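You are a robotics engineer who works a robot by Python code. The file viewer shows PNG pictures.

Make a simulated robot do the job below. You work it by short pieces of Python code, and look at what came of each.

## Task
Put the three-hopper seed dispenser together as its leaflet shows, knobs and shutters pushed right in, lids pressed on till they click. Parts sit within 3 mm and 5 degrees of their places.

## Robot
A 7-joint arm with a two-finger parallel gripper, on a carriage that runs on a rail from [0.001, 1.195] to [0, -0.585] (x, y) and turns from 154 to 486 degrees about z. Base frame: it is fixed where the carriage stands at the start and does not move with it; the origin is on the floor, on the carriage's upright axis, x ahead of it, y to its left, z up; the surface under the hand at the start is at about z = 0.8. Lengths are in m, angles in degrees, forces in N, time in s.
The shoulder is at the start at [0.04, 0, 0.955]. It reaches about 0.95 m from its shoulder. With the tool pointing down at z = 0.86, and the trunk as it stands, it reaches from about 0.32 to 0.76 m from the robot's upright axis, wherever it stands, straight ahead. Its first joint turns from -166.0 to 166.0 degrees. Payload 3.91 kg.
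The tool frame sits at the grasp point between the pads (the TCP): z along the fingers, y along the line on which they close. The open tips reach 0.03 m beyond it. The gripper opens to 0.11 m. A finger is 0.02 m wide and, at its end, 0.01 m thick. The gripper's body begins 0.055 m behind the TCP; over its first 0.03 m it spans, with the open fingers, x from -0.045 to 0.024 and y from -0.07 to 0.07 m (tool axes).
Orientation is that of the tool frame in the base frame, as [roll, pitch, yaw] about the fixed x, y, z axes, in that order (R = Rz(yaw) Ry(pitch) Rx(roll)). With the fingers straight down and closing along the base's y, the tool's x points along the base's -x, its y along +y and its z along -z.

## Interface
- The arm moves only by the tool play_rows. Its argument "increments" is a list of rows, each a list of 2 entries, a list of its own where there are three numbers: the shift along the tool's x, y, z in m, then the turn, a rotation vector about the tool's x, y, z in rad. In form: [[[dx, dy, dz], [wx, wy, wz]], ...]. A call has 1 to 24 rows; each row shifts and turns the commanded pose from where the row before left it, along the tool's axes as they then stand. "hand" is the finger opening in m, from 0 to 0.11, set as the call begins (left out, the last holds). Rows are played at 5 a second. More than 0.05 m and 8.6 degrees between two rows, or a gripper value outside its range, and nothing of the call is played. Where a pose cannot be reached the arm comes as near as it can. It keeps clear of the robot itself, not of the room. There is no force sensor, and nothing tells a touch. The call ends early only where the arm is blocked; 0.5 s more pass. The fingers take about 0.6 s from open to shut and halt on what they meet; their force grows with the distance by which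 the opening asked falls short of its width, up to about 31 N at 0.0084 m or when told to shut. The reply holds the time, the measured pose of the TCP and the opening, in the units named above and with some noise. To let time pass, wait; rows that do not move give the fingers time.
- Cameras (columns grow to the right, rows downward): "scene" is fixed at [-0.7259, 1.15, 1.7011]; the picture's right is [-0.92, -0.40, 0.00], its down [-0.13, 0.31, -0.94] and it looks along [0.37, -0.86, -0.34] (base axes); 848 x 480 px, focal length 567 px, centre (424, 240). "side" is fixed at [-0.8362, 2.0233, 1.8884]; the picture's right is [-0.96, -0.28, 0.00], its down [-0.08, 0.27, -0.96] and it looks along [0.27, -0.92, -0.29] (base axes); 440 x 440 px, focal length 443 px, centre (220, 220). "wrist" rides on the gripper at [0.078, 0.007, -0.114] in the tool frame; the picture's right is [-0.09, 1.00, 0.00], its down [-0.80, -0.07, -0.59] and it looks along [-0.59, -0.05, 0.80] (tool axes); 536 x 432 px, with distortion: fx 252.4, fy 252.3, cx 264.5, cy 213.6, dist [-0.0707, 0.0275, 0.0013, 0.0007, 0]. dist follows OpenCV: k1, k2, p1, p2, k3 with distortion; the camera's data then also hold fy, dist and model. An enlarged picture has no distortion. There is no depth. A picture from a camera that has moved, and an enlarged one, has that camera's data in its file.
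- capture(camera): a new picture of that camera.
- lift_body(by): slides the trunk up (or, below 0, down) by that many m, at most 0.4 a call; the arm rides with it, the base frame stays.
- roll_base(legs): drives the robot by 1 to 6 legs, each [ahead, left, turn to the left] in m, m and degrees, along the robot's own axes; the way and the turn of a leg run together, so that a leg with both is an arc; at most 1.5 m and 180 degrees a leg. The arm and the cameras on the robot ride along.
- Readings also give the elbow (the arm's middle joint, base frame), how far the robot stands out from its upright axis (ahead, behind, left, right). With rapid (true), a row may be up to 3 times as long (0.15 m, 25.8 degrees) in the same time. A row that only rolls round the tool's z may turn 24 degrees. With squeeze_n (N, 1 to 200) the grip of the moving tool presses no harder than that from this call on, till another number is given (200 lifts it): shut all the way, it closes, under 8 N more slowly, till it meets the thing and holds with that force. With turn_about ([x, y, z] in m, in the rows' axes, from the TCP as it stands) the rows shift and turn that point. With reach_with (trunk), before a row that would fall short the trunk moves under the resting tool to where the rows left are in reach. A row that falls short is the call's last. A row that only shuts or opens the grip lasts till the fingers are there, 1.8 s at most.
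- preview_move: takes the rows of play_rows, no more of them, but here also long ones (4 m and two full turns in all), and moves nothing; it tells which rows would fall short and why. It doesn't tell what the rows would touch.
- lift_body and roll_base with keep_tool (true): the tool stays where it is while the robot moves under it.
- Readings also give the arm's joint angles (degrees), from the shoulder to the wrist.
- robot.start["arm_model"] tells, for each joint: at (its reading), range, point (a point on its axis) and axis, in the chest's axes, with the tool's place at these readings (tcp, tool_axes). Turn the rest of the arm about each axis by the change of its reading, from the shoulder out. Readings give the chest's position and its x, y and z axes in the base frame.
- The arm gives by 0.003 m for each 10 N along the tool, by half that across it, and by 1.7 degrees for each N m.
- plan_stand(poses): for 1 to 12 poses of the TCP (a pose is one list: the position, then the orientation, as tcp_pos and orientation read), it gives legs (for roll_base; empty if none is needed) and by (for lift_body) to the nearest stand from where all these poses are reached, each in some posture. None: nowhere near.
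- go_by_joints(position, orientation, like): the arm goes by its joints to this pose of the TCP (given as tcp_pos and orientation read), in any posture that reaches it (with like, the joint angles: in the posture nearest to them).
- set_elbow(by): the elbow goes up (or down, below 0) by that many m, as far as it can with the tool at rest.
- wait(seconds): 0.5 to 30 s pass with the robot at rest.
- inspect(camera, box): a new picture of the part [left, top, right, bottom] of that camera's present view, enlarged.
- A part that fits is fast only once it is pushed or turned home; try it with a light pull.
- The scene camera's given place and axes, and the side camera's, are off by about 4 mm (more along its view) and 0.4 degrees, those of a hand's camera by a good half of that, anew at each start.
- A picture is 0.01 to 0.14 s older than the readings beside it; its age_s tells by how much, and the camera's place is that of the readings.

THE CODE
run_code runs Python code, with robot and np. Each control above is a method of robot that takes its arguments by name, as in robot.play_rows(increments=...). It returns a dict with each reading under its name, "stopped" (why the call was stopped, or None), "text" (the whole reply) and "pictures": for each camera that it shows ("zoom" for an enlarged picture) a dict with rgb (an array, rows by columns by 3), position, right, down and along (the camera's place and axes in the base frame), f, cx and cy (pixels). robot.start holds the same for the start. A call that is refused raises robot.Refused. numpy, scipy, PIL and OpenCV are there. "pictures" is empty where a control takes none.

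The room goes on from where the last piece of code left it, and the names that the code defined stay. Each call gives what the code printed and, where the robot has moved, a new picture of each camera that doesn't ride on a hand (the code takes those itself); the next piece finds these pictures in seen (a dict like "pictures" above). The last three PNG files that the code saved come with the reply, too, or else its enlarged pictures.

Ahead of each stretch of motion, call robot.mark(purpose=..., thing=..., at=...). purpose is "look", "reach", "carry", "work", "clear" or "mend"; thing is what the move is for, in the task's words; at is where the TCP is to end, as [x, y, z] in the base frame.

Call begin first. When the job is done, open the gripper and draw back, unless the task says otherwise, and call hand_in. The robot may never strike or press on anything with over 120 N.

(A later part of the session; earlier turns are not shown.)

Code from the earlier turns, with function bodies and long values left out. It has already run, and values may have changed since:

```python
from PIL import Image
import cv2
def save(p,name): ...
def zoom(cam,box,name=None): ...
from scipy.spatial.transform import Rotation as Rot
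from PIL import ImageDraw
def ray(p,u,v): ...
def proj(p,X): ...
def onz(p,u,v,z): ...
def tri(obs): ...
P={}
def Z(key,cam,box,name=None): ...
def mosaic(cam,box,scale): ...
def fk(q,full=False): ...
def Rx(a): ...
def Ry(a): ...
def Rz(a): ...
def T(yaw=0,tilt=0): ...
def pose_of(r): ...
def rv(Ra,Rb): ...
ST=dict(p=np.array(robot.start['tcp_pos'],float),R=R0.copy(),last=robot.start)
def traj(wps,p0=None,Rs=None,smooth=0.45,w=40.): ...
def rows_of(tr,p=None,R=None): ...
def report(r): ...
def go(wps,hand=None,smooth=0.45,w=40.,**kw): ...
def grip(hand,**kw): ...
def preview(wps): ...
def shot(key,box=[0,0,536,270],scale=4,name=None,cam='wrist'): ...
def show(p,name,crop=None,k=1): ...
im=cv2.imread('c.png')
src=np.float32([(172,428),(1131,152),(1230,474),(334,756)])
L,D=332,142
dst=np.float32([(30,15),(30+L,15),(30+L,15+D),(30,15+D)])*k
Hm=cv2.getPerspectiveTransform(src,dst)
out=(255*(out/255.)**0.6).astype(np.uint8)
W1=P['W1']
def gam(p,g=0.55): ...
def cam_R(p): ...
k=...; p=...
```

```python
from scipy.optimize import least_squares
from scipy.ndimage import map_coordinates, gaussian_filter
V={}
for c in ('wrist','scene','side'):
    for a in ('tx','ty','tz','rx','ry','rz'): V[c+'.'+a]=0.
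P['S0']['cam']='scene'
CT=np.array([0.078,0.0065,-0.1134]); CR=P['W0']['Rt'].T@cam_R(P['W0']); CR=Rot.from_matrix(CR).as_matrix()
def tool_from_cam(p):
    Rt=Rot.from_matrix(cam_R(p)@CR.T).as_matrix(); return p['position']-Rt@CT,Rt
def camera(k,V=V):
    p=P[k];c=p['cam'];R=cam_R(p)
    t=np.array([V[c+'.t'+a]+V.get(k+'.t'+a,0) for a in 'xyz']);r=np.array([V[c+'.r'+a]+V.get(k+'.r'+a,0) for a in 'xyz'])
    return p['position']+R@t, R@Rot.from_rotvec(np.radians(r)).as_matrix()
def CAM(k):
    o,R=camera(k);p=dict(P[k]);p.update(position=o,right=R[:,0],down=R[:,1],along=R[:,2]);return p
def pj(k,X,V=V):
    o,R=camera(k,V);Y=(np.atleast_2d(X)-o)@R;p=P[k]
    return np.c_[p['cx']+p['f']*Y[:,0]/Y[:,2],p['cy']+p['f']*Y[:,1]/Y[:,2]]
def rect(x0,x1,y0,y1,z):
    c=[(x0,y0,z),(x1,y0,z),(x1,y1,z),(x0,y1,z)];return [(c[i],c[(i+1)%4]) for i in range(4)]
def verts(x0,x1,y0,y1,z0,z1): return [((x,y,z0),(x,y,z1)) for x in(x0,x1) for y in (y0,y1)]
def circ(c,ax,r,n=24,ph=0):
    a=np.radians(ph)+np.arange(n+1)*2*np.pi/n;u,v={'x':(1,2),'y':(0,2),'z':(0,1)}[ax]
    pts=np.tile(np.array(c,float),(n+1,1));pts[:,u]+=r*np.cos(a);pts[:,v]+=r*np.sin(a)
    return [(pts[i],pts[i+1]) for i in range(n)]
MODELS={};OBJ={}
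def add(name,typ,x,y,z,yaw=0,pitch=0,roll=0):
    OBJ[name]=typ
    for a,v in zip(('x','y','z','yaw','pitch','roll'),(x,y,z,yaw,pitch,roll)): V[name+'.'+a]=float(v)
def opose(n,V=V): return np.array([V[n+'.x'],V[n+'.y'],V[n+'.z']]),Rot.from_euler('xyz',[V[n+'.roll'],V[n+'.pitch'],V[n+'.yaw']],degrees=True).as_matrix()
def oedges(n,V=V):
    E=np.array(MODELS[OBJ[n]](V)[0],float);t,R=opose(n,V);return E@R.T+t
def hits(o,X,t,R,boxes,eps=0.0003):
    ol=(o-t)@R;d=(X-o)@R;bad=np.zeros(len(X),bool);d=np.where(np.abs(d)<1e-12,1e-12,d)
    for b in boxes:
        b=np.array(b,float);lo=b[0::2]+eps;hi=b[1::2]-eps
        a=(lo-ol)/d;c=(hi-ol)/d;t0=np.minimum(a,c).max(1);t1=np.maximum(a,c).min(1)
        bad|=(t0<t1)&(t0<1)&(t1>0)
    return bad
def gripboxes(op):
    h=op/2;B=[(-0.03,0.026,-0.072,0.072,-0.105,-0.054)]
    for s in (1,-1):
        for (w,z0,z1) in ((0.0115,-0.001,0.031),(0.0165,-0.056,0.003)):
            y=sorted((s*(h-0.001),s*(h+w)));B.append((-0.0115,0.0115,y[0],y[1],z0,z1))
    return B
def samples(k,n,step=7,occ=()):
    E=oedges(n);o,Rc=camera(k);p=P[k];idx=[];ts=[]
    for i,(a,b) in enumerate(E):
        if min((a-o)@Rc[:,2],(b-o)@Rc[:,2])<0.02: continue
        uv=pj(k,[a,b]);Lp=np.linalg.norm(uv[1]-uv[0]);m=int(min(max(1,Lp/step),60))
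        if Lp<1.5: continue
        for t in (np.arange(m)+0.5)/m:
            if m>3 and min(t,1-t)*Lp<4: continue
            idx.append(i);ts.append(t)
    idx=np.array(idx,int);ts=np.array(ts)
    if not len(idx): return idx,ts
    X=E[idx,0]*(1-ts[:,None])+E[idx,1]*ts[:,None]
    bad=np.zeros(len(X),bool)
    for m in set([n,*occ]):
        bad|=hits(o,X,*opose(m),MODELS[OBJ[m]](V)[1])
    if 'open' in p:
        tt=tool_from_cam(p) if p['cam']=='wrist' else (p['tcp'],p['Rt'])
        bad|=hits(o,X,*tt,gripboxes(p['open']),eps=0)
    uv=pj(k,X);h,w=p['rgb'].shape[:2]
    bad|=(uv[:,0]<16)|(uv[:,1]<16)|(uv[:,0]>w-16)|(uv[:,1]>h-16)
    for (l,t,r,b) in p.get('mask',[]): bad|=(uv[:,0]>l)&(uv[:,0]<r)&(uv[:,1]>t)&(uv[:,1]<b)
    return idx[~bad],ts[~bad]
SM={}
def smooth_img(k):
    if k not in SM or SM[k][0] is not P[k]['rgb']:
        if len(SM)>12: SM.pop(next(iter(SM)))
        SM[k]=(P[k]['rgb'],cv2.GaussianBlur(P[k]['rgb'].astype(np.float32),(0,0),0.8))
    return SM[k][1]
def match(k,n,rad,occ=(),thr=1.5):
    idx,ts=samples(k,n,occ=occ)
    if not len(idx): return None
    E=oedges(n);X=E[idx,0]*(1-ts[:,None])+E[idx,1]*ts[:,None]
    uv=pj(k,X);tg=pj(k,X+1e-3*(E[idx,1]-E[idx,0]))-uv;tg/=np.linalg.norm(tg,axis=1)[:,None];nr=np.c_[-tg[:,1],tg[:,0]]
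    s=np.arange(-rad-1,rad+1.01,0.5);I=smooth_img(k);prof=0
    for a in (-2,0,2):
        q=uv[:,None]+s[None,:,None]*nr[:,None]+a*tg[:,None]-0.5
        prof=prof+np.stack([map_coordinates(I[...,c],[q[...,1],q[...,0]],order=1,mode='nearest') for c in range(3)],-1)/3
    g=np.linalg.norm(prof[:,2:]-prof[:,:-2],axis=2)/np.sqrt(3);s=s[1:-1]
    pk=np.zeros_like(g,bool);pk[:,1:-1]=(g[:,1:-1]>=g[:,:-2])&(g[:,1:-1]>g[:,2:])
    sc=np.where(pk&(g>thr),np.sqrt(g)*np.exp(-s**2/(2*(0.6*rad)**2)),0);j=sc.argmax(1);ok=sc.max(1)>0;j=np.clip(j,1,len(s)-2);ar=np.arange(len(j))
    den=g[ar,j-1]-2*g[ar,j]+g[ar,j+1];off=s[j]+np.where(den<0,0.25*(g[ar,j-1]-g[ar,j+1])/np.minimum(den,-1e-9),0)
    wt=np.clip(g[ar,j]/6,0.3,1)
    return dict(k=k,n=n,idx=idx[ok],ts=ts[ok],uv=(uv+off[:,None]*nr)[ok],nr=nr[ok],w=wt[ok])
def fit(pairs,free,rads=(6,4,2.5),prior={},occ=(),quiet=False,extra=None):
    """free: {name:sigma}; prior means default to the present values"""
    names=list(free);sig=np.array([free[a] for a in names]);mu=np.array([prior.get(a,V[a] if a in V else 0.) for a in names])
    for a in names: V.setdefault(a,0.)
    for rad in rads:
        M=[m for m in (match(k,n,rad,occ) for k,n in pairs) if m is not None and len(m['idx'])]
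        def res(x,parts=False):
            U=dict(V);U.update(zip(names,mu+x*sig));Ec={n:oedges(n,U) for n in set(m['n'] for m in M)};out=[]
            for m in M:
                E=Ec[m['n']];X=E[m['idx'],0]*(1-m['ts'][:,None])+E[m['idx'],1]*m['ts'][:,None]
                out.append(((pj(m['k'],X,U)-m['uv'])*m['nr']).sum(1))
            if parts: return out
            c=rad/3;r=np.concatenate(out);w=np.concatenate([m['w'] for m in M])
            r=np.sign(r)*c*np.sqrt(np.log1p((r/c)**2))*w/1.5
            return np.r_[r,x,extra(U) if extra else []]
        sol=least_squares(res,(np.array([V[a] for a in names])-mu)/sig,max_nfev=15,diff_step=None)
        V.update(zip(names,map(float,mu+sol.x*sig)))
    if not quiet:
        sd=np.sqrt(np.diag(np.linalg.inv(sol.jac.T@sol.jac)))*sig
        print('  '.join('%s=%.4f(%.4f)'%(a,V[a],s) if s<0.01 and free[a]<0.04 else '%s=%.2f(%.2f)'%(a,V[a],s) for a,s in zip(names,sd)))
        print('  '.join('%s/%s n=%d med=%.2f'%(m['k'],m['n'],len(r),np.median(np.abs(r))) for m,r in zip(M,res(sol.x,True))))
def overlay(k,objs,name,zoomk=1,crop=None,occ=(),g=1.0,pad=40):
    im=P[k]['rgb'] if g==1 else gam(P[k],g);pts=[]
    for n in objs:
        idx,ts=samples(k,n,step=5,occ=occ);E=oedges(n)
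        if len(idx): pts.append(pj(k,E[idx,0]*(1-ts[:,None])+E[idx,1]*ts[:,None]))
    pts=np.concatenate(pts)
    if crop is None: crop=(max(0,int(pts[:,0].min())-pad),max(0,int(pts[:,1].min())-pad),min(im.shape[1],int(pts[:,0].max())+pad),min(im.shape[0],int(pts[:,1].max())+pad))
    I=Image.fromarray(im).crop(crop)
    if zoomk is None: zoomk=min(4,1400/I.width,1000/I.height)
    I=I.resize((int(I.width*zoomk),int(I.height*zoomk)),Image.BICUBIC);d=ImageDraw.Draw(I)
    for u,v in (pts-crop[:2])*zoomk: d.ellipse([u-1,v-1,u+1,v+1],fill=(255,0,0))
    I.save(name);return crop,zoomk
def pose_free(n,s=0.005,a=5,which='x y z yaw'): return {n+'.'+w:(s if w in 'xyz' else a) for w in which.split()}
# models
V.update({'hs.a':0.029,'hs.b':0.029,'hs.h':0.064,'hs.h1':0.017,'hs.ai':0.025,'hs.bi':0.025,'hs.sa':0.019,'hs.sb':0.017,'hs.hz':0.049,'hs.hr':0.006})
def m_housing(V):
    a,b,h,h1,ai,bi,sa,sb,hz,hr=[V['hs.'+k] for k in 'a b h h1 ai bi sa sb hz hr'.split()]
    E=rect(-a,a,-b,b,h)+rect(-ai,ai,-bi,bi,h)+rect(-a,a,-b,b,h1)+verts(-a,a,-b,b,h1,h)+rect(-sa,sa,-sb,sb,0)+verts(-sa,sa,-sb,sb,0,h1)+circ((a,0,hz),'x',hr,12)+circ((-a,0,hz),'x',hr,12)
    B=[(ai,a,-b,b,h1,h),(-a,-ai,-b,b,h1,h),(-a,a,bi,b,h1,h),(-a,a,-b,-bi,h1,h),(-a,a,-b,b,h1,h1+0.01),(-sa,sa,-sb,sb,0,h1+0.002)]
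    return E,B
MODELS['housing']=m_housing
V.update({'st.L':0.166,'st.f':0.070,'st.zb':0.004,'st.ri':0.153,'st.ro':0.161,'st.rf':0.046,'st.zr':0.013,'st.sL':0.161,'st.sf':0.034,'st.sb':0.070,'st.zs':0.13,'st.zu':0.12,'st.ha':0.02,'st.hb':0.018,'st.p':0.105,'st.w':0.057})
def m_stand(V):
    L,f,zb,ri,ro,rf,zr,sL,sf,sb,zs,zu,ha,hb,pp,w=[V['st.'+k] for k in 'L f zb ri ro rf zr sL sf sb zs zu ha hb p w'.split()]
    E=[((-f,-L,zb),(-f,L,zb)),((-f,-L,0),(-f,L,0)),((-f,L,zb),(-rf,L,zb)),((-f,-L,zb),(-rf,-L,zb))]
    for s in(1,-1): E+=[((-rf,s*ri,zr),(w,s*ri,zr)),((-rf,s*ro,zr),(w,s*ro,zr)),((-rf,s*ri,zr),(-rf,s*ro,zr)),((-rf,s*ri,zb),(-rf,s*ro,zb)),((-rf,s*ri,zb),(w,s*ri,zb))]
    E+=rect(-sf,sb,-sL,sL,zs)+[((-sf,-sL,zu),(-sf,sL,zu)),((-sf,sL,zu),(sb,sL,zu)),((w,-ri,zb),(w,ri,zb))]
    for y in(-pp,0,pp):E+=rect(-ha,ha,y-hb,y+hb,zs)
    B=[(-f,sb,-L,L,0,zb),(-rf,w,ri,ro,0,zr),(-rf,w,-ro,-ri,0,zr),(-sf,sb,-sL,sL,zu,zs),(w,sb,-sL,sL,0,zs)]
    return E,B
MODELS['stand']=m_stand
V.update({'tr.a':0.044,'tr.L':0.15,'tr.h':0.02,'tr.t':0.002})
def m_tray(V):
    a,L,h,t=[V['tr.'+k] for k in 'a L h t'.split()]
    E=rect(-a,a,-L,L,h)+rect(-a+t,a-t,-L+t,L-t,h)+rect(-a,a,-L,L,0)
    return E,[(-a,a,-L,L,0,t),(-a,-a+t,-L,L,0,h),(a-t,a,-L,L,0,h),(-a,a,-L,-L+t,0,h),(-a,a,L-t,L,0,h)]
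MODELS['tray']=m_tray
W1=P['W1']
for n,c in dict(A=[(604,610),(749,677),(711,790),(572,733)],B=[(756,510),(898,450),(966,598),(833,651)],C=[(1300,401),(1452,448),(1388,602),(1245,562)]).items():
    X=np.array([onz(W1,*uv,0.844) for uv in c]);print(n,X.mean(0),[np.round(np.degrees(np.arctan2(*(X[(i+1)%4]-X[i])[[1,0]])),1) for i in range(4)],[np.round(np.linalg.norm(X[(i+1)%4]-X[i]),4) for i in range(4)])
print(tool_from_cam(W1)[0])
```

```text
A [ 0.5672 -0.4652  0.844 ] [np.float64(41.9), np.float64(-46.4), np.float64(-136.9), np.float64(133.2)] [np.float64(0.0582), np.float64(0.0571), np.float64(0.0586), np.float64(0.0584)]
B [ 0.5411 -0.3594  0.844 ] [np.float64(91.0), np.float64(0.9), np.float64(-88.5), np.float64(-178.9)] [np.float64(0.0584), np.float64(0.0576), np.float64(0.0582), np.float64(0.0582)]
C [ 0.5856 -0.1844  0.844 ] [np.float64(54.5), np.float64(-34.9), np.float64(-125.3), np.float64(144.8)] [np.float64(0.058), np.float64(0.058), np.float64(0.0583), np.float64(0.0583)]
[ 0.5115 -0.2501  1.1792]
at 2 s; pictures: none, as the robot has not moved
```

```python
PT={
'Bfr':{'W0':(950,683),'W1':(756,510),'S0':(1119,348.5)},
'Bfl':{'W0':(1059,671),'W1':(898,450),'S0':(1063.5,382.5)},
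'Bbl':{'W0':(1068,764),'W1':(966,598),'S0':(985.5,369.5)},
'Bbr':{'W0':(967,774),'W1':(833,651),'S0':(1043.5,335)},
'A1':{'W0':(897,771),'W1':(749,677),'S0':(1083,315)},
'A2':{'W0':(846,836),'W1':(711,790),'S0':(1072.5,282.5)},
'A3':{'W0':(762,781),'W1':(572,733),'S0':(1162,271)},
'C1':{'W0':(1253,783),'W1':(1245,562),'S0':(839.5,430.5)},
'C2':{'W0':(1329,826),'W1':(1388,602),'S0':(739.5,453)},
'basefl':{'W0':(1127,786),'W1':(1106,643),'S0':(884,466)},
'basefr':{'W1':(470,864),'S0':(1209,272)},
'shelffl':{'W1':(1128,864),'S0':(818,264)},
'shelffr':{'W1':(405,1087),'S0':(1146,98)},
'lid1':{'W0':(1560,657),'W1':(1697,242),'S0':(669,669)},
'lid2':{'W0':(1433,518),'W1':(1413,58),'S0':(906,631)},
'screw':{'W0':(1048,476),'W1':(819.5,170)},
'H1':{'W0':(973,583),'W1':(650,277),'S0':(1189,287)},
'H2':{'W0':(775,601),'W1':(394,391)},
'H3':{'W0':(719,382),'W1':(165,46)},
'H4':{'W0':(727,717),'W1':(414,603),'S0':(1234,207)},
'trayfr':{'W1':(1539,376),'S0':(716,602)},
'traybr':{'W1':(1549,606),'S0':(603,568)},
'trayfl':{'W0':(1959,708),'S0':(218,868)},
'traybl':{'W0':(1876,829),'S0':(101,823)},
'wh1':{'W0':(1897,255),'S0':(836,786)},
}
def pba(PT,free,prior={}):
    names=list(free);sig=np.array([free[a] for a in names]);mu=np.array([prior.get(a,0.) for a in names]);pn=list(PT)
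    X0=np.array([tri([(CAM(k),*uv) for k,uv in PT[n].items()])[0] for n in pn])
    def res(x):
        U=dict(V);U.update(zip(names,mu+x[:len(names)]*sig));X=X0+x[len(names):].reshape(-1,3)*0.01
        return np.r_[np.concatenate([(pj(k,X[i],U)[0]-uv)/1.0 for i,n in enumerate(pn) for k,uv in PT[n].items()]),x[:len(names)]]
    s=least_squares(res,np.zeros(len(names)+3*len(pn)),loss='soft_l1')
    V.update(zip(names,map(float,mu+s.x[:len(names)]*sig)));X=X0+s.x[len(names):].reshape(-1,3)*0.01
    for i,n in enumerate(pn): print(n,X[i],{k:np.round(pj(k,X[i])[0]-uv,1).tolist() for k,uv in PT[n].items()})
    print({a:round(V[a],4) for a in names})
    return dict(zip(pn,X))
CALW={'wrist.t'+a:0.002 for a in 'xyz'};CALW.update({'wrist.r'+a:0.2 for a in 'xyz'})
CALS={'scene.tx':0.004,'scene.ty':0.004,'scene.tz':0.008};CALS.update({'scene.r'+a:0.4 for a in 'xyz'})
X=pba(PT,{**CALW,**CALS})
```

```text
Bfr [ 0.5081 -0.3836  0.8589] {'W0': [0.0, -0.6], 'W1': [0.4, 0.4], 'S0': [0.6, -0.4]}
Bfl [ 0.5067 -0.3271  0.8597] {'W0': [-0.1, 0.7], 'W1': [-0.3, -0.4], 'S0': [-0.4, 0.3]}
Bbl [ 0.5628 -0.3263  0.8587] {'W0': [0.0, -0.1], 'W1': [0.3, 0.2], 'S0': [0.6, -0.0]}
Bbr [ 0.5643 -0.3825  0.8586] {'W0': [-0.5, -0.3], 'W1': [0.4, -0.0], 'S0': [-0.0, -0.3]}
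A1 [ 0.5629 -0.4196  0.8565] {'W0': [3.0, 3.7], 'W1': [-1.3, -0.1], 'S0': [0.3, 1.2]}
A2 [ 0.6004 -0.458   0.8584] {'W0': [-0.7, 0.2], 'W1': [0.3, -0.4], 'S0': [-0.1, -0.2]}
A3 [ 0.5591 -0.4965  0.8585] {'W0': [-0.7, 0.3], 'W1': [0.8, -0.3], 'S0': [0.4, -0.3]}
C1 [ 0.5856 -0.2248  0.858 ] {'W0': [-0.4, 1.2], 'W1': [0.5, -0.2], 'S0': [0.7, 0.3]}
C2 [ 0.6183 -0.1791  0.8578] {'W0': [1.0, -0.2], 'W1': [-0.5, 0.3], 'S0': [-0.0, 0.1]}
basefl [ 0.6186 -0.2914  0.7996] {'W0': [-0.2, -0.3], 'W1': [-0.1, -0.1], 'S0': [-0.6, -0.2]}
basefr [ 0.6178 -0.622   0.7998] {'W1': [-0.1, -0.0], 'S0': [-0.2, 0.1]}
shelffl [ 0.6543 -0.2957  0.9241] {'W1': [-0.1, -0.1], 'S0': [-0.2, -0.1]}
shelffr [ 0.6549 -0.6189  0.9232] {'W1': [0.3, 0.1], 'S0': [0.6, -0.3]}
lid1 [ 0.55   -0.0426  0.804 ] {'W0': [-0.4, -0.3], 'W1': [0.7, 0.3], 'S0': [0.7, 0.1]}
lid2 [ 0.4638 -0.127   0.803 ] {'W0': [-0.5, -0.4], 'W1': [0.2, 0.0], 'S0': [-0.2, -0.2]}
screw [ 0.4244 -0.3253  0.8054] {'W0': [0.2, -0.2], 'W1': [-0.1, 0.1]}
H1 [ 0.433  -0.3573  0.9214] {'W0': [2.8, -0.1], 'W1': [-2.5, 0.3], 'S0': [-0.8, 0.9]}
H2 [ 0.4327 -0.4415  0.9225] {'W0': [0.6, -0.6], 'W1': [-0.3, 0.4]}
H3 [ 0.349  -0.4411  0.9231] {'W0': [-0.5, 0.4], 'W1': [0.2, -0.3]}
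H4 [ 0.4858 -0.4783  0.9208] {'W0': [-0.7, 0.0], 'W1': [0.4, -0.3], 'S0': [-0.3, -0.3]}
trayfr [ 0.5731 -0.103   0.8095] {'W1': [0.0, 0.0], 'S0': [0.0, 0.0]}
traybr [ 0.6633 -0.1111  0.8083] {'W1': [-0.6, -0.6], 'S0': [-1.5, -0.4]}
trayfl [0.6019 0.1963 0.8085] {'W0': [-0.0, -0.1], 'S0': [-0.0, -0.0]}
traybl [0.6905 0.188  0.8067] {'W0': [0.1, 0.5], 'S0': [0.3, 0.3]}
wh1 [0.3597 0.0444 0.8263] {'W0': [-0.1, -0.1], 'S0': [-0.1, -0.0]}
{'wrist.tx': -0.0014, 'wrist.ty': -0.0004, 'wrist.tz': -0.0007, 'wrist.rx': 0.1633, 'wrist.ry': 0.0423, 'wrist.rz': 0.0663, 'scene.tx': -0.0006, 'scene.ty': 0.0015, 'scene.tz': -0.0006, 'scene.rx': 0.3295, 'scene.ry': 0.2791, 'scene.rz': 0.0385}
at 2 s; pictures: none, as the robot has not moved
```

```python
r=go([((0.593,0.095,1.04),T(-95.5))])
p=shot('W2',[60,0,480,260],4,'a.png'); print(tool_from_cam(p)[0]-ST['p'],np.degrees(Rot.from_matrix(tool_from_cam(p)[1]@ST['R'].T).as_rotvec()))
```

```text
t=4.8 tcp [0.5915 0.0952 1.04  ] err mm [-1.5  0.2  0. ] rot err [-0.11 -0.09 -0.1 ] open 0.024 q [-12.9, 26.1, -4.5, 75.6, 1.8, 78.4, 104.0] chest [0.0006, 0.0003, 0.9528]  
[-0.0006  0.0008 -0.0002] [-0.1874 -0.0408 -0.0909]
at 5 s; pictures: scene, side, a.png
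```

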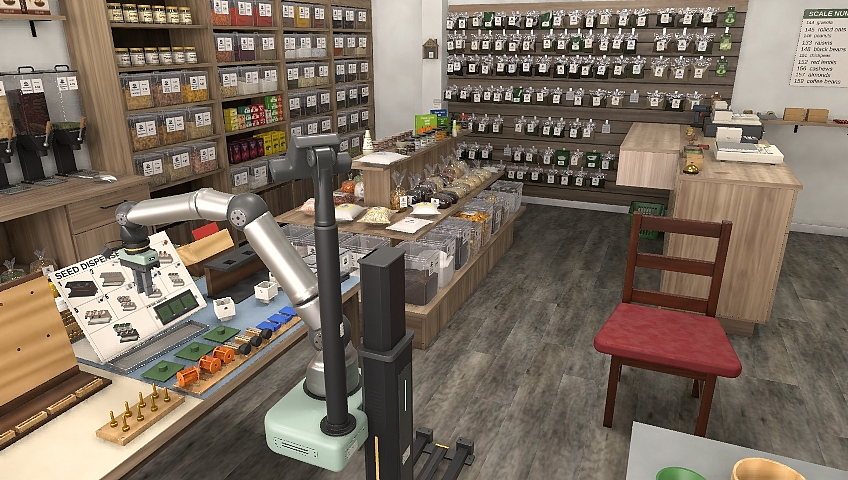

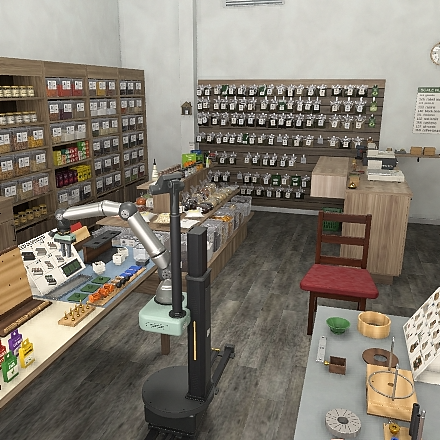

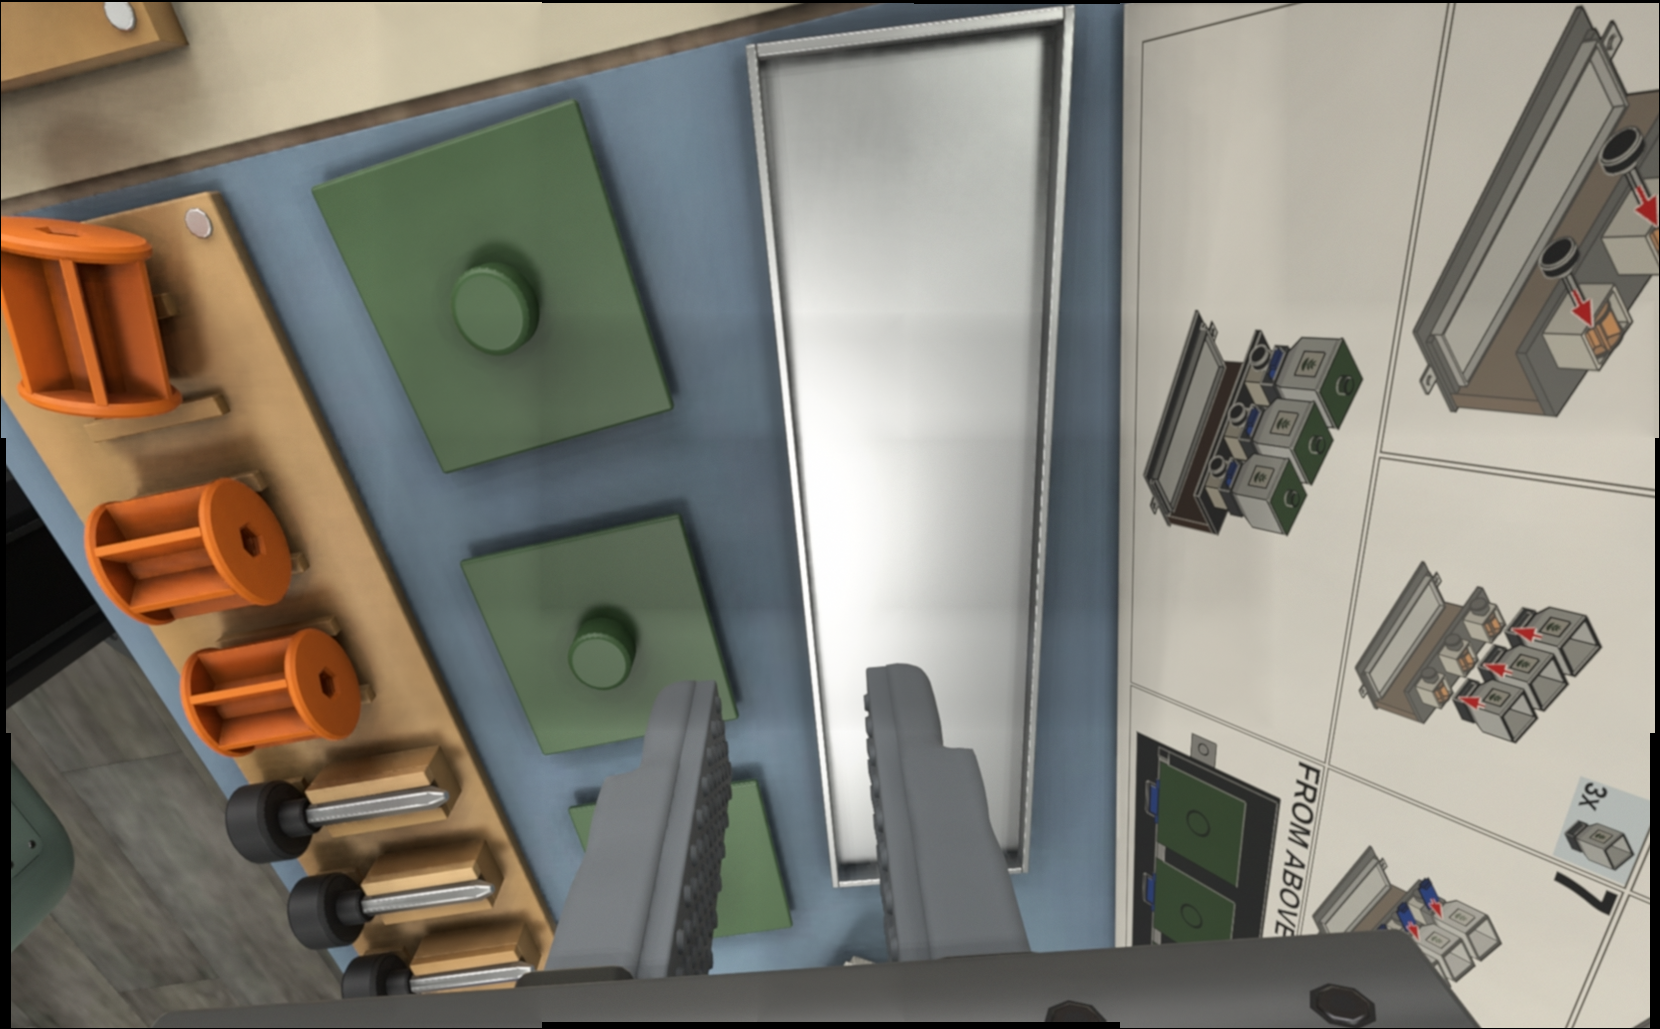

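```python
PT['trayfr']['W2']=(833,887);PT['traybr']['W2']=(1027,873);PT['trayfl']['W2']=(747,45);PT['traybl']['W2']=(1074,6)
PT['lid1']['W2']=(756,781)
PT.update({'l3a':{'W2':(312,189),'W0':(2066,463),'S0':(449,932)},'l3b':{'W2':(576,100),'S0':(303,899)},'l3c':{'W2':(672,408),'W0':(1834,642),'S0':(436,808)},'l3d':{'W2':(444,472),'W0':(1885,490),'S0':(577,838)},
'l2a':{'W2':(461,563),'W0':(1829,481),'S0':(636,808)},'l2b':{'W2':(679,515),'W0':(1774,636),'S0':(503,776)},'l2d':{'W2':(544,754),'W0':(1654,495)},
'screw2':{'W2':(199,223),'S0':(514,953)}})
PT.pop('A1')
X=pba(PT,{**CALW,**CALS})
```

```text
Bfr [ 0.5046 -0.3803  0.8539] {'W0': [0.2, -0.3], 'W1': [0.2, 0.4], 'S0': [0.9, -0.2]}
Bfl [ 0.5029 -0.3235  0.8551] {'W0': [0.1, 1.0], 'W1': [-0.4, -0.4], 'S0': [-0.3, 0.4]}
Bbl [ 0.5593 -0.3224  0.8543] {'W0': [0.2, 0.2], 'W1': [0.1, 0.1], 'S0': [0.6, 0.1]}
Bbr [ 0.561  -0.3789  0.8538] {'W0': [-0.2, 0.1], 'W1': [0.2, -0.1], 'S0': [0.1, -0.1]}
A2 [ 0.5975 -0.4546  0.8533] {'W0': [-0.3, 0.6], 'W1': [0.0, -0.4], 'S0': [-0.1, 0.1]}
A3 [ 0.5562 -0.4935  0.8529] {'W0': [-0.3, 0.7], 'W1': [0.4, -0.3], 'S0': [0.5, -0.0]}
C1 [ 0.5818 -0.2203  0.8545] {'W0': [-0.4, 1.5], 'W1': [0.4, -0.3], 'S0': [0.6, 0.3]}
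C2 [ 0.6145 -0.1741  0.8547] {'W0': [1.0, 0.1], 'W1': [-0.7, 0.0], 'S0': [-0.2, 0.1]}
basefl [ 0.6152 -0.2865  0.7955] {'W0': [0.0, 0.2], 'W1': [-0.4, -0.3], 'S0': [-0.5, -0.0]}
basefr [ 0.6153 -0.6179  0.7941] {'W1': [-0.3, -0.1], 'S0': [-0.6, 0.2]}
shelffl [ 0.651  -0.2917  0.9206] {'W1': [-0.2, -0.2], 'S0': [-0.4, -0.1]}
shelffr [ 0.6523 -0.6156  0.918 ] {'W1': [0.1, 0.0], 'S0': [0.2, -0.1]}
lid1 [ 0.5451 -0.0367  0.8018] {'W0': [-0.7, 0.0], 'W1': [0.5, -0.3], 'S0': [0.7, -0.5], 'W2': [0.5, -0.5]}
lid2 [ 0.4589 -0.1218  0.7996] {'W0': [-0.8, 0.1], 'W1': [0.3, -0.2], 'S0': [-0.2, -0.1]}
screw [ 0.4201 -0.3217  0.7994] {'W0': [0.1, -0.1], 'W1': [-0.0, 0.1]}
H1 [ 0.4289 -0.3546  0.9167] {'W0': [3.3, -0.2], 'W1': [-2.0, 0.3], 'S0': [-0.7, 0.8]}
H2 [ 0.429  -0.4396  0.9168] {'W0': [0.8, -0.8], 'W1': [-0.3, 0.6]}
H3 [ 0.3446 -0.4397  0.9172] {'W0': [-0.2, 0.2], 'W1': [0.1, -0.1]}
H4 [ 0.4825 -0.4762  0.9153] {'W0': [-0.3, 0.1], 'W1': [0.2, -0.1], 'S0': [-0.0, -0.1]}
trayfr [ 0.5686 -0.0975  0.807 ] {'W1': [-0.2, -0.2], 'S0': [0.0, -0.7], 'W2': [0.1, -0.6]}
traybr [ 0.6584 -0.1056  0.8077] {'W1': [-0.6, -0.8], 'S0': [-0.4, -3.6], 'W2': [0.3, -0.8]}
trayfl [0.5954 0.2041 0.8081] {'W0': [0.8, -1.3], 'S0': [-0.2, 0.1], 'W2': [0.6, 0.3]}
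traybl [0.6854 0.1961 0.8063] {'W0': [0.4, 0.6], 'S0': [-1.3, 0.5], 'W2': [-0.2, 0.6]}
wh1 [0.3532 0.0507 0.8242] {'W0': [-0.1, -0.2], 'S0': [-0.3, -0.1]}
l3a [0.4582 0.1956 0.8024] {'W2': [-0.6, 0.5], 'W0': [-0.2, 0.8], 'S0': [-0.5, 0.6]}
l3b [0.5437 0.2016 0.8026] {'W2': [0.1, -0.1], 'S0': [0.3, -0.1]}
l3c [0.5491 0.1168 0.8029] {'W2': [-0.3, -1.0], 'W0': [-0.7, 0.3], 'S0': [0.6, -0.7]}
l3d [0.4641 0.1104 0.8018] {'W2': [0.7, 0.6], 'W0': [2.1, 0.1], 'S0': [0.2, 0.9]}
l2a [0.457  0.0785 0.8022] {'W2': [0.1, 0.3], 'W0': [0.6, 0.9], 'S0': [0.6, 0.8]}
l2b [0.542  0.0812 0.8028] {'W2': [-0.1, -0.4], 'W0': [-0.4, -0.2], 'S0': [0.0, -0.6]}
l2d [ 0.4573 -0.008   0.7989] {'W2': [-0.5, -0.1], 'W0': [-0.3, 0.5]}
screw2 [0.4194 0.1941 0.8006] {'W2': [0.1, -0.3], 'S0': [0.4, -0.2]}
{'wrist.tx': -0.0028, 'wrist.ty': -0.005, 'wrist.tz': -0.0027, 'wrist.rx': 0.2706, 'wrist.ry': 0.5634, 'wrist.rz': 0.1565, 'scene.tx': 0.0143, 'scene.ty': 0.0016, 'scene.tz': -0.0089, 'scene.rx': 0.1177, 'scene.ry': -0.0001, 'scene.rz': 0.2781}
at 5 s; pictures: none, as the robot has not moved
```

```python
for k in ('W0','W1','W2'):
    p=P[k];print(k,p['Rt'].T@(p['position']-p['tcp']))
P['W0']['open']=0.11
V0={a:0. for a in V}
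for k in ('W0','W1','W2'):
    t,R=tool_from_cam(P[k]);h=P[k]['open']/2
    Xs=np.array([[0.01,-h,0.03],[0.01,h,0.03],[-0.01,-h,0.03]])@R.T+t
    print(k,'nominal',pj(k,Xs,V0).round(1).tolist(),'fitted',pj(k,Xs).round(1).tolist())
show(gam(P['W1'],0.7),'a.png',crop=(880,700,1340,1000),k=3)
show(gam(P['W0'],0.7),'b.png',crop=(560,660,780,900),k=4)
show(gam(P['W0'],0.7),'c.png',crop=(1300,610,1540,850),k=4)
```

```text
W0 [ 0.078   0.0065 -0.1134]
W1 [ 0.0774  0.0078 -0.1139]
W2 [ 0.0789  0.0074 -0.1131]
W0 nominal [[709.7, 683.6], [1372.1, 630.1], [742.1, 783.0]] fitted [[721.2, 720.6], [1372.1, 668.5], [751.9, 816.4]]
W1 nominal [[1012.6, 733.9], [1194.0, 719.2], [1031.5, 862.1]] fitted [[1023.0, 780.9], [1201.3, 766.6], [1040.4, 904.3]]
W2 nominal [[734.5, 666.2], [879.8, 654.5], [749.7, 768.9]] fitted [[742.8, 703.9], [885.6, 692.4], [756.8, 802.6]]
at 5 s; pictures: a.png, b.png, c.png
```

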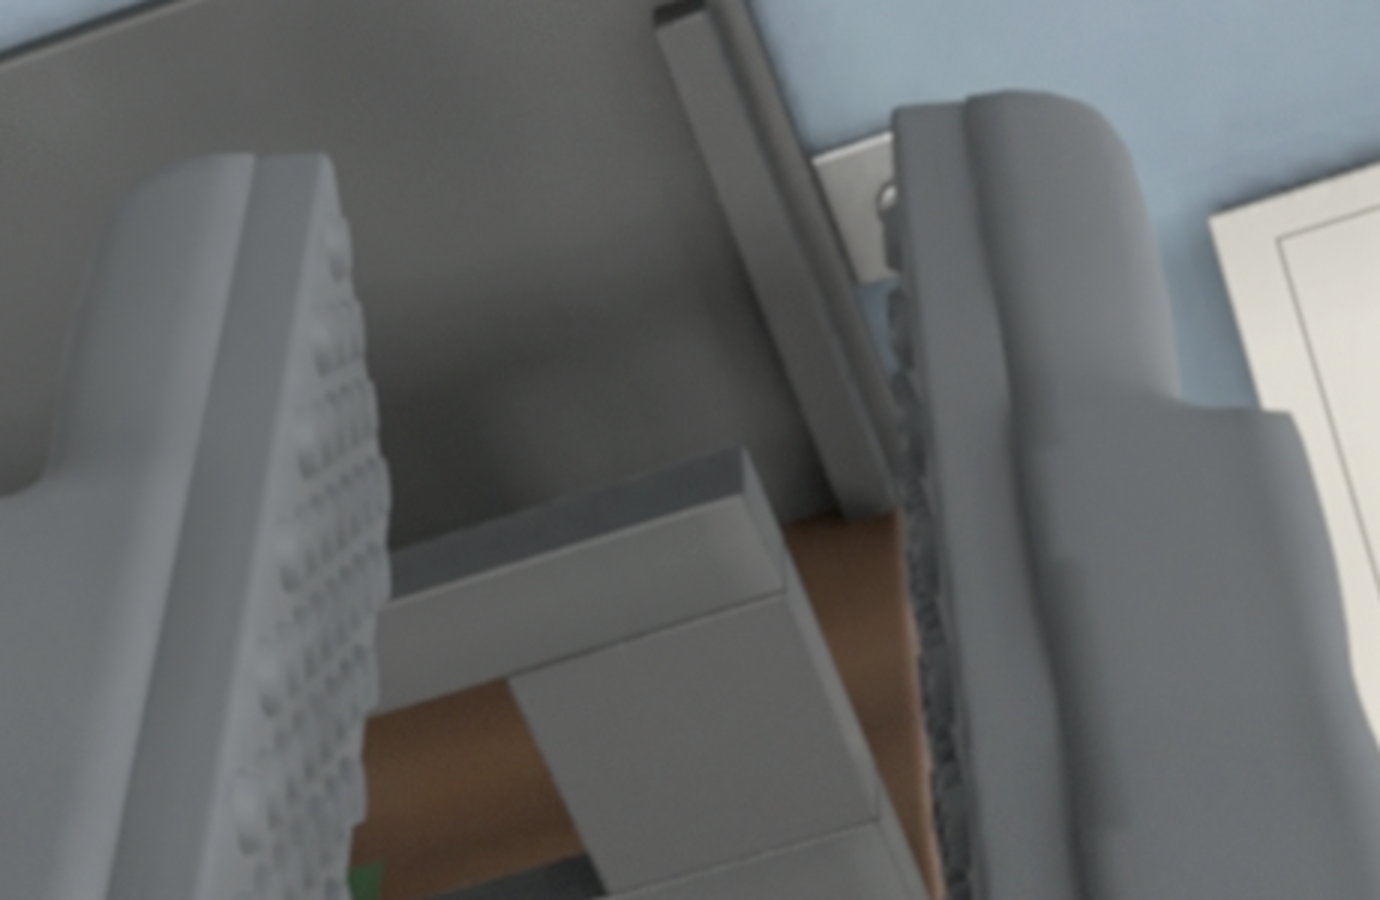

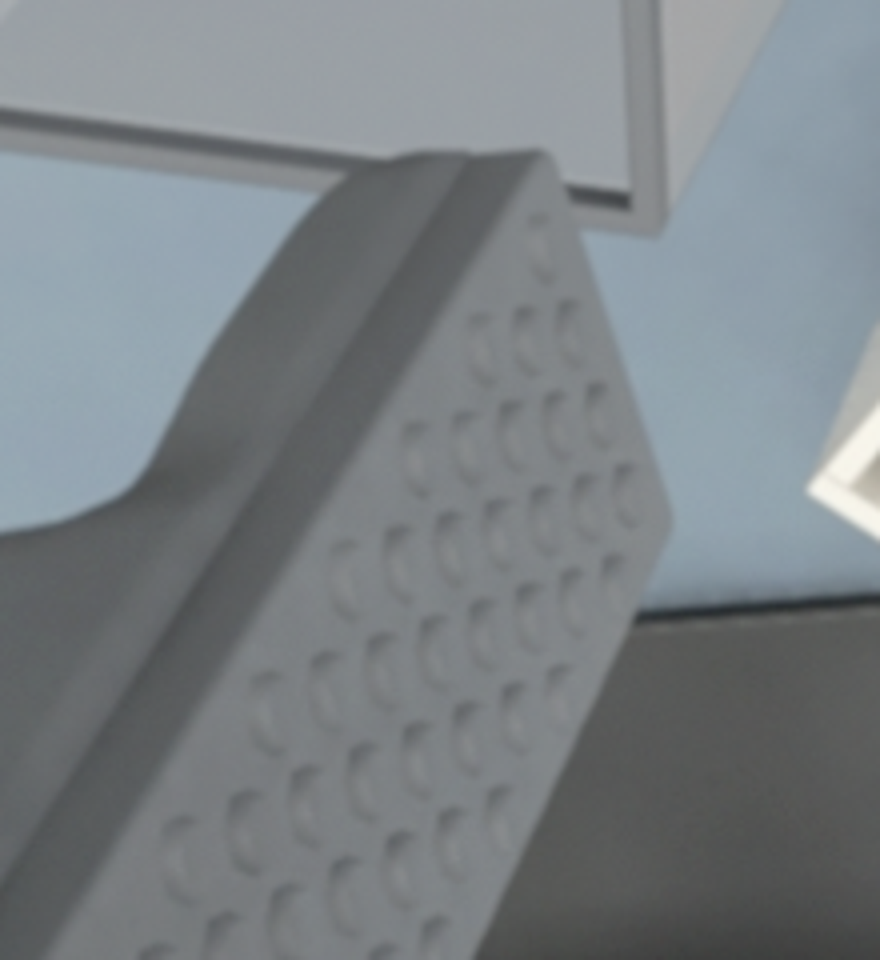

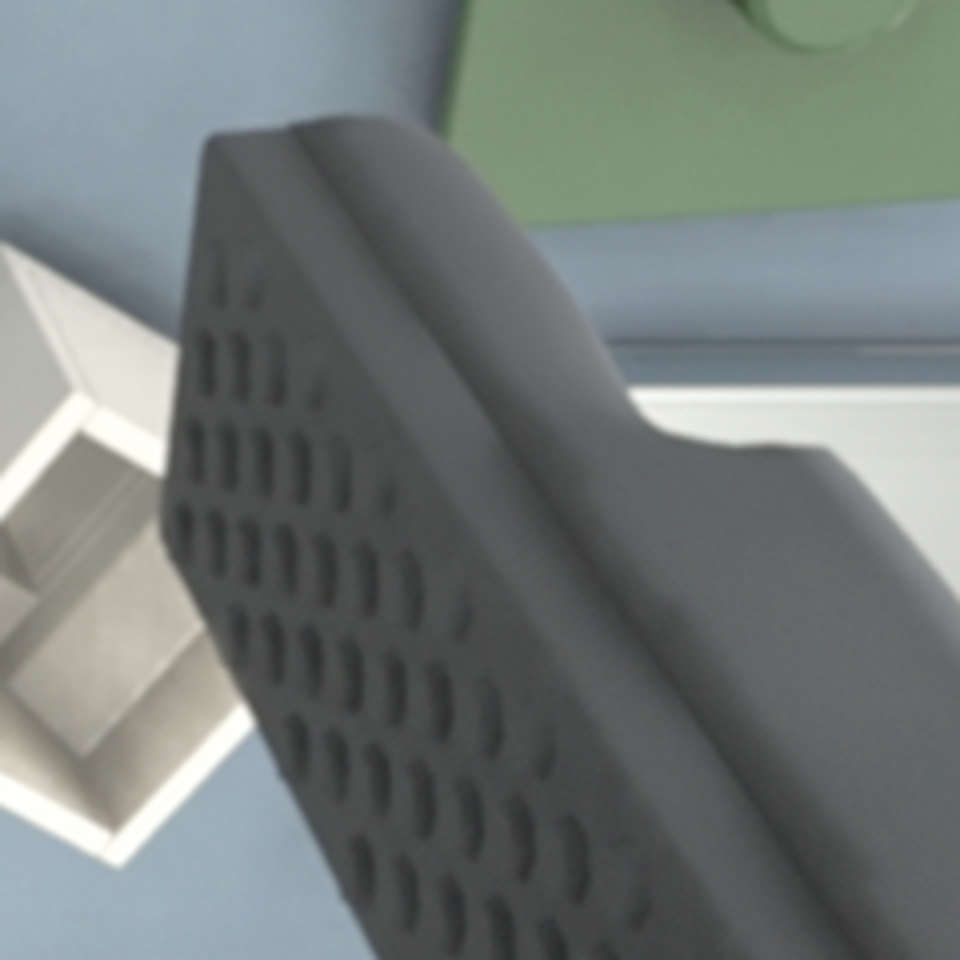

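```python
CT=np.array([0.078,0.0072,-0.1136])
V.update({'fg.z':0.03,'fg.w':0.01,'fg.e':0.0005})
FOBS=[('W0',-1,1,(695.8,697)),('W0',-1,-1,(728.8,790.5)),('W0',1,1,(1351.3,643.8)),('W0',1,-1,(1340,745)),('W1',-1,1,(989.3,750.7)),('W1',1,1,(1177.7,736))]
def fres(U):
    out=[]
    for k,s,sx,uv in FOBS:
        p=P[k];t=np.array([U['wrist.t'+a] for a in 'xyz']);r=np.array([U['wrist.r'+a] for a in 'xyz'])
        o=CT+CR@t;R=CR@Rot.from_rotvec(np.radians(r)).as_matrix()
        Y=(np.array([sx*U['fg.w'],s*(p['open']/2+U['fg.e']),U['fg.z']])-o)@R
        out+=list(np.array([p['cx']+p['f']*Y[0]/Y[2],p['cy']+p['f']*Y[1]/Y[2]])-uv)
    return np.array(out)
def pba(PT,free,prior={},show=True):
    names=list(free);sig=np.array([free[a] for a in names]);mu=np.array([prior.get(a,0.) for a in names]);pn=list(PT)
    X0=np.array([tri([(CAM(k),*uv) for k,uv in PT[n].items()])[0] for n in pn])
    def res(x):
        U=dict(V);U.update(zip(names,mu+x[:len(names)]*sig));X=X0+x[len(names):].reshape(-1,3)*0.01
        r=np.r_[np.concatenate([(pj(k,X[i],U)[0]-uv)/0.8 for i,n in enumerate(pn) for k,uv in PT[n].items()]),fres(U)/1.5]
        return np.r_[np.sign(r)*np.sqrt(2*(np.sqrt(1+r*r)-1)),x[:len(names)]]
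    s=least_squares(res,np.zeros(len(names)+3*len(pn)))
    V.update(zip(names,map(float,mu+s.x[:len(names)]*sig)));X=X0+s.x[len(names):].reshape(-1,3)*0.01
    if show:
        for i,n in enumerate(pn): print(n,X[i],{k:np.round(pj(k,X[i])[0]-uv,1).tolist() for k,uv in PT[n].items()})
    print({a:round(V[a],4) for a in names},fres(V).round(1),'cost',s.cost,'prior',0.5*np.sum(s.x[:len(names)]**2))
    return dict(zip(pn,X))
def shotfree(ks,t=0.0005,r=0.08):
    d={}
    for k in ks:
        for a in 'xyz': d[k+'.t'+a]=t;d[k+'.r'+a]=r
    return d
FG={'fg.z':0.001,'fg.w':0.0007,'fg.e':0.0005};FGP={'fg.z':0.03,'fg.w':0.01,'fg.e':0.0005}
X=pba(PT,{**CALW,**CALS,**FG},FGP,show=False)
X=pba(PT,{**CALW,**CALS,**FG,**shotfree(['W0','W1','W2'])},FGP)
```

```text
{'wrist.tx': 0.001, 'wrist.ty': -0.0009, 'wrist.tz': -0.0048, 'wrist.rx': 0.2767, 'wrist.ry': 0.2745, 'wrist.rz': 0.1801, 'scene.tx': 0.0061, 'scene.ty': 0.0014, 'scene.tz': 0.0014, 'scene.rx': 0.2059, 'scene.ry': 0.0719, 'scene.rz': 0.357, 'fg.z': 0.0308, 'fg.w': 0.0099, 'fg.e': 0.0012} [ 3.5  0.4  2.3  1.8 -0.3 -0.2 -0.9  0.1 -0.5  0.9  2.7 -0.2] cost 71.43971621491644 prior 8.348784695782154
Bfr [ 0.5063 -0.3779  0.8615] {'W0': [0.2, -0.5], 'W1': [0.3, 0.4], 'S0': [0.8, -0.3]}
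Bfl [ 0.5048 -0.3216  0.8625] {'W0': [0.1, 0.8], 'W1': [-0.4, -0.4], 'S0': [-0.4, 0.3]}
Bbl [ 0.5606 -0.3207  0.8617] {'W0': [0.2, -0.0], 'W1': [0.1, 0.2], 'S0': [0.6, 0.0]}
Bbr [ 0.5621 -0.3766  0.8614] {'W0': [-0.2, -0.2], 'W1': [0.2, 0.1], 'S0': [0.1, -0.2]}
A2 [ 0.5981 -0.4515  0.8612] {'W0': [-0.1, 0.2], 'W1': [0.0, -0.2], 'S0': [-0.0, 0.0]}
A3 [ 0.5572 -0.4901  0.861 ] {'W0': [-0.2, 0.3], 'W1': [0.4, -0.2], 'S0': [0.5, -0.1]}
C1 [ 0.583  -0.2197  0.8615] {'W0': [-0.4, 1.2], 'W1': [0.5, -0.2], 'S0': [0.7, 0.2]}
C2 [ 0.6155 -0.1741  0.8615] {'W0': [0.9, -0.3], 'W1': [-0.4, 0.2], 'S0': [-0.1, 0.0]}
basefl [ 0.6159 -0.2855  0.8034] {'W0': [0.1, -0.3], 'W1': [-0.2, 0.1], 'S0': [-0.3, -0.1]}
basefr [ 0.6151 -0.6132  0.8032] {'W1': [-0.2, -0.0], 'S0': [-0.3, 0.1]}
shelffl [ 0.6514 -0.2902  0.9272] {'W1': [-0.1, -0.1], 'S0': [-0.3, -0.1]}
shelffr [ 0.6519 -0.6103  0.9259] {'W1': [0.0, 0.0], 'S0': [0.1, -0.0]}
lid1 [ 0.5472 -0.0379  0.8083] {'W0': [-0.7, -0.4], 'W1': [0.9, 0.1], 'S0': [0.5, -0.0], 'W2': [0.2, 0.0]}
lid2 [ 0.4616 -0.1222  0.8068] {'W0': [-0.7, -0.3], 'W1': [0.3, -0.0], 'S0': [-0.2, -0.2]}
screw [ 0.4227 -0.3198  0.8082] {'W0': [0.3, -0.2], 'W1': [-0.1, 0.2]}
H1 [ 0.4316 -0.3523  0.9235] {'W0': [2.7, -0.1], 'W1': [-2.8, 0.2], 'S0': [-0.7, 0.8]}
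H2 [ 0.4315 -0.4364  0.9239] {'W0': [0.6, -0.6], 'W1': [-0.3, 0.5]}
H3 [ 0.348  -0.4362  0.9246] {'W0': [-0.5, 0.5], 'W1': [0.2, -0.4]}
H4 [ 0.4844 -0.4727  0.9225] {'W0': [-0.4, 0.1], 'W1': [0.1, -0.2], 'S0': [-0.2, -0.1]}
trayfr [ 0.5704 -0.0981  0.8135] {'W1': [0.0, 0.1], 'S0': [-0.0, 0.2], 'W2': [-0.1, 0.1]}
traybr [ 0.6593 -0.1063  0.8135] {'W1': [-0.5, -1.0], 'S0': [-0.3, -1.8], 'W2': [0.4, -0.5]}
trayfl [0.5976 0.2002 0.8139] {'W0': [0.5, -1.4], 'S0': [0.0, -0.0], 'W2': [0.5, 0.1]}
traybl [0.6866 0.1921 0.8122] {'W0': [0.2, 0.3], 'S0': [-0.8, 0.2], 'W2': [-0.2, 0.4]}
wh1 [0.3574 0.0488 0.8304] {'W0': [-0.2, -0.4], 'S0': [-0.5, -0.2]}
l3a [0.4616 0.192  0.8083] {'W2': [-0.4, 0.5], 'W0': [-0.0, 0.5], 'S0': [-0.5, 0.5]}
l3b [0.5464 0.1978 0.8084] {'W2': [0.1, -0.2], 'S0': [0.4, -0.1]}
l3c [0.5516 0.1139 0.809 ] {'W2': [-0.3, -1.1], 'W0': [-0.8, 0.3], 'S0': [0.4, -0.7]}
l3d [0.4673 0.1077 0.8081] {'W2': [0.6, 0.6], 'W0': [2.0, 0.0], 'S0': [0.1, 0.8]}
l2a [0.4603 0.0761 0.8086] {'W2': [0.1, 0.3], 'W0': [0.5, 0.8], 'S0': [0.4, 0.8]}
l2b [0.5445 0.0786 0.8091] {'W2': [-0.2, -0.3], 'W0': [-0.6, -0.2], 'S0': [-0.2, -0.6]}
l2d [ 0.4605 -0.0094  0.8054] {'W2': [-0.6, -0.1], 'W0': [-0.3, 0.5]}
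screw2 [0.423  0.1906 0.8066] {'W2': [0.1, -0.4], 'S0': [0.6, -0.3]}
{'wrist.tx': 0.0012, 'wrist.ty': -0.0009, 'wrist.tz': -0.0028, 'wrist.rx': 0.2634, 'wrist.ry': 0.2836, 'wrist.rz': 0.0984, 'scene.tx': 0.0029, 'scene.ty': 0.0017, 'scene.tz': 0.0053, 'scene.rx': 0.2788, 'scene.ry': 0.1035, 'scene.rz': 0.2246, 'fg.z': 0.0303, 'fg.w': 0.0097, 'fg.e': 0.0007, 'W0.tx': 0.0002, 'W0.rx': -0.0606, 'W0.ty': 0.0003, 'W0.ry': 0.0408, 'W0.tz': 0.0, 'W0.rz': 0.0225, 'W1.tx': -0.0002, 'W1.rx': 0.0938, 'W1.ty': -0.0001, 'W1.ry': -0.0029, 'W1.tz': -0.0003, 'W1.rz': 0.0053, 'W2.tx': 0.0002, 'W2.rx': 0.0097, 'W2.ty': -0.0002, 'W2.ry': 0.0105, 'W2.tz': 0.0002, 'W2.rz': 0.0025} [ 0.6 -0.2 -0.8  0.8  0.6 -0.1 -0.1 -0.4  0.2  0.3 -0.6 -0.2] cost 34.58705963699457 prior 6.350774195327349
at 5 s; pictures: none, as the robot has not moved
```

```python
V.update({'ld.a':0.0425,'ld.h':0.0085,'ld.kr':0.012,'ld.kh':0.0225})
def m_lid(V):
    a,h,kr,kh=[V['ld.'+k] for k in 'a h kr kh'.split()]
    return rect(-a,a,-a,a,h),[(-a,a,-a,a,h-0.003,h),(-kr*.8,kr*.8,-kr*.8,kr*.8,h,kh)]
MODELS['lid']=m_lid
V.update({'hs.a':0.028,'hs.b':0.028,'hs.h':0.0615,'hs.h1':0.016,'hs.ai':0.024,'hs.bi':0.0245,'hs.sa':0.019,'hs.sb':0.017,'hs.hz':0.047})
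V.update({'st.L':0.164,'st.f':0.069,'st.zb':0.0035,'st.ri':0.151,'st.ro':0.159,'st.rf':0.045,'st.zr':0.012,'st.sL':0.160,'st.sf':0.033,'st.sb':0.069,'st.zs':0.1265,'st.zu':0.1165,'st.ha':0.02,'st.hb':0.018,'st.p':0.1035,'st.w':0.057})
V.update({'tr.a':0.0447,'tr.L':0.1497,'tr.h':0.0135,'tr.t':0.002})
add('hA','housing',0.5585,-0.4504,0.8,42.5);add('hB','housing',0.5335,-0.3492,0.8,91.3);add('hC','housing',0.5765,-0.1806,0.8,-35.5)
add('stand','stand',0.6845,-0.4495,0.8,0);add('tray','tray',0.6285,0.047,0.8,-5.2)
add('l1','lid',0.5044,-0.080,0.8,-0.5);add('l2','lid',0.5028,0.035,0.8,1.5);add('l3','lid',0.5067,0.153,0.8,4.0)
ALL=['hA','hB','hC','stand','tray','l1','l2','l3']
overlay('W1',ALL,'a.png',zoomk=1,occ=ALL,g=0.7)
overlay('S0',ALL,'b.png',zoomk=1.3,occ=ALL,g=0.7)
```

```text
at 5 s; pictures: a.png, b.png
```

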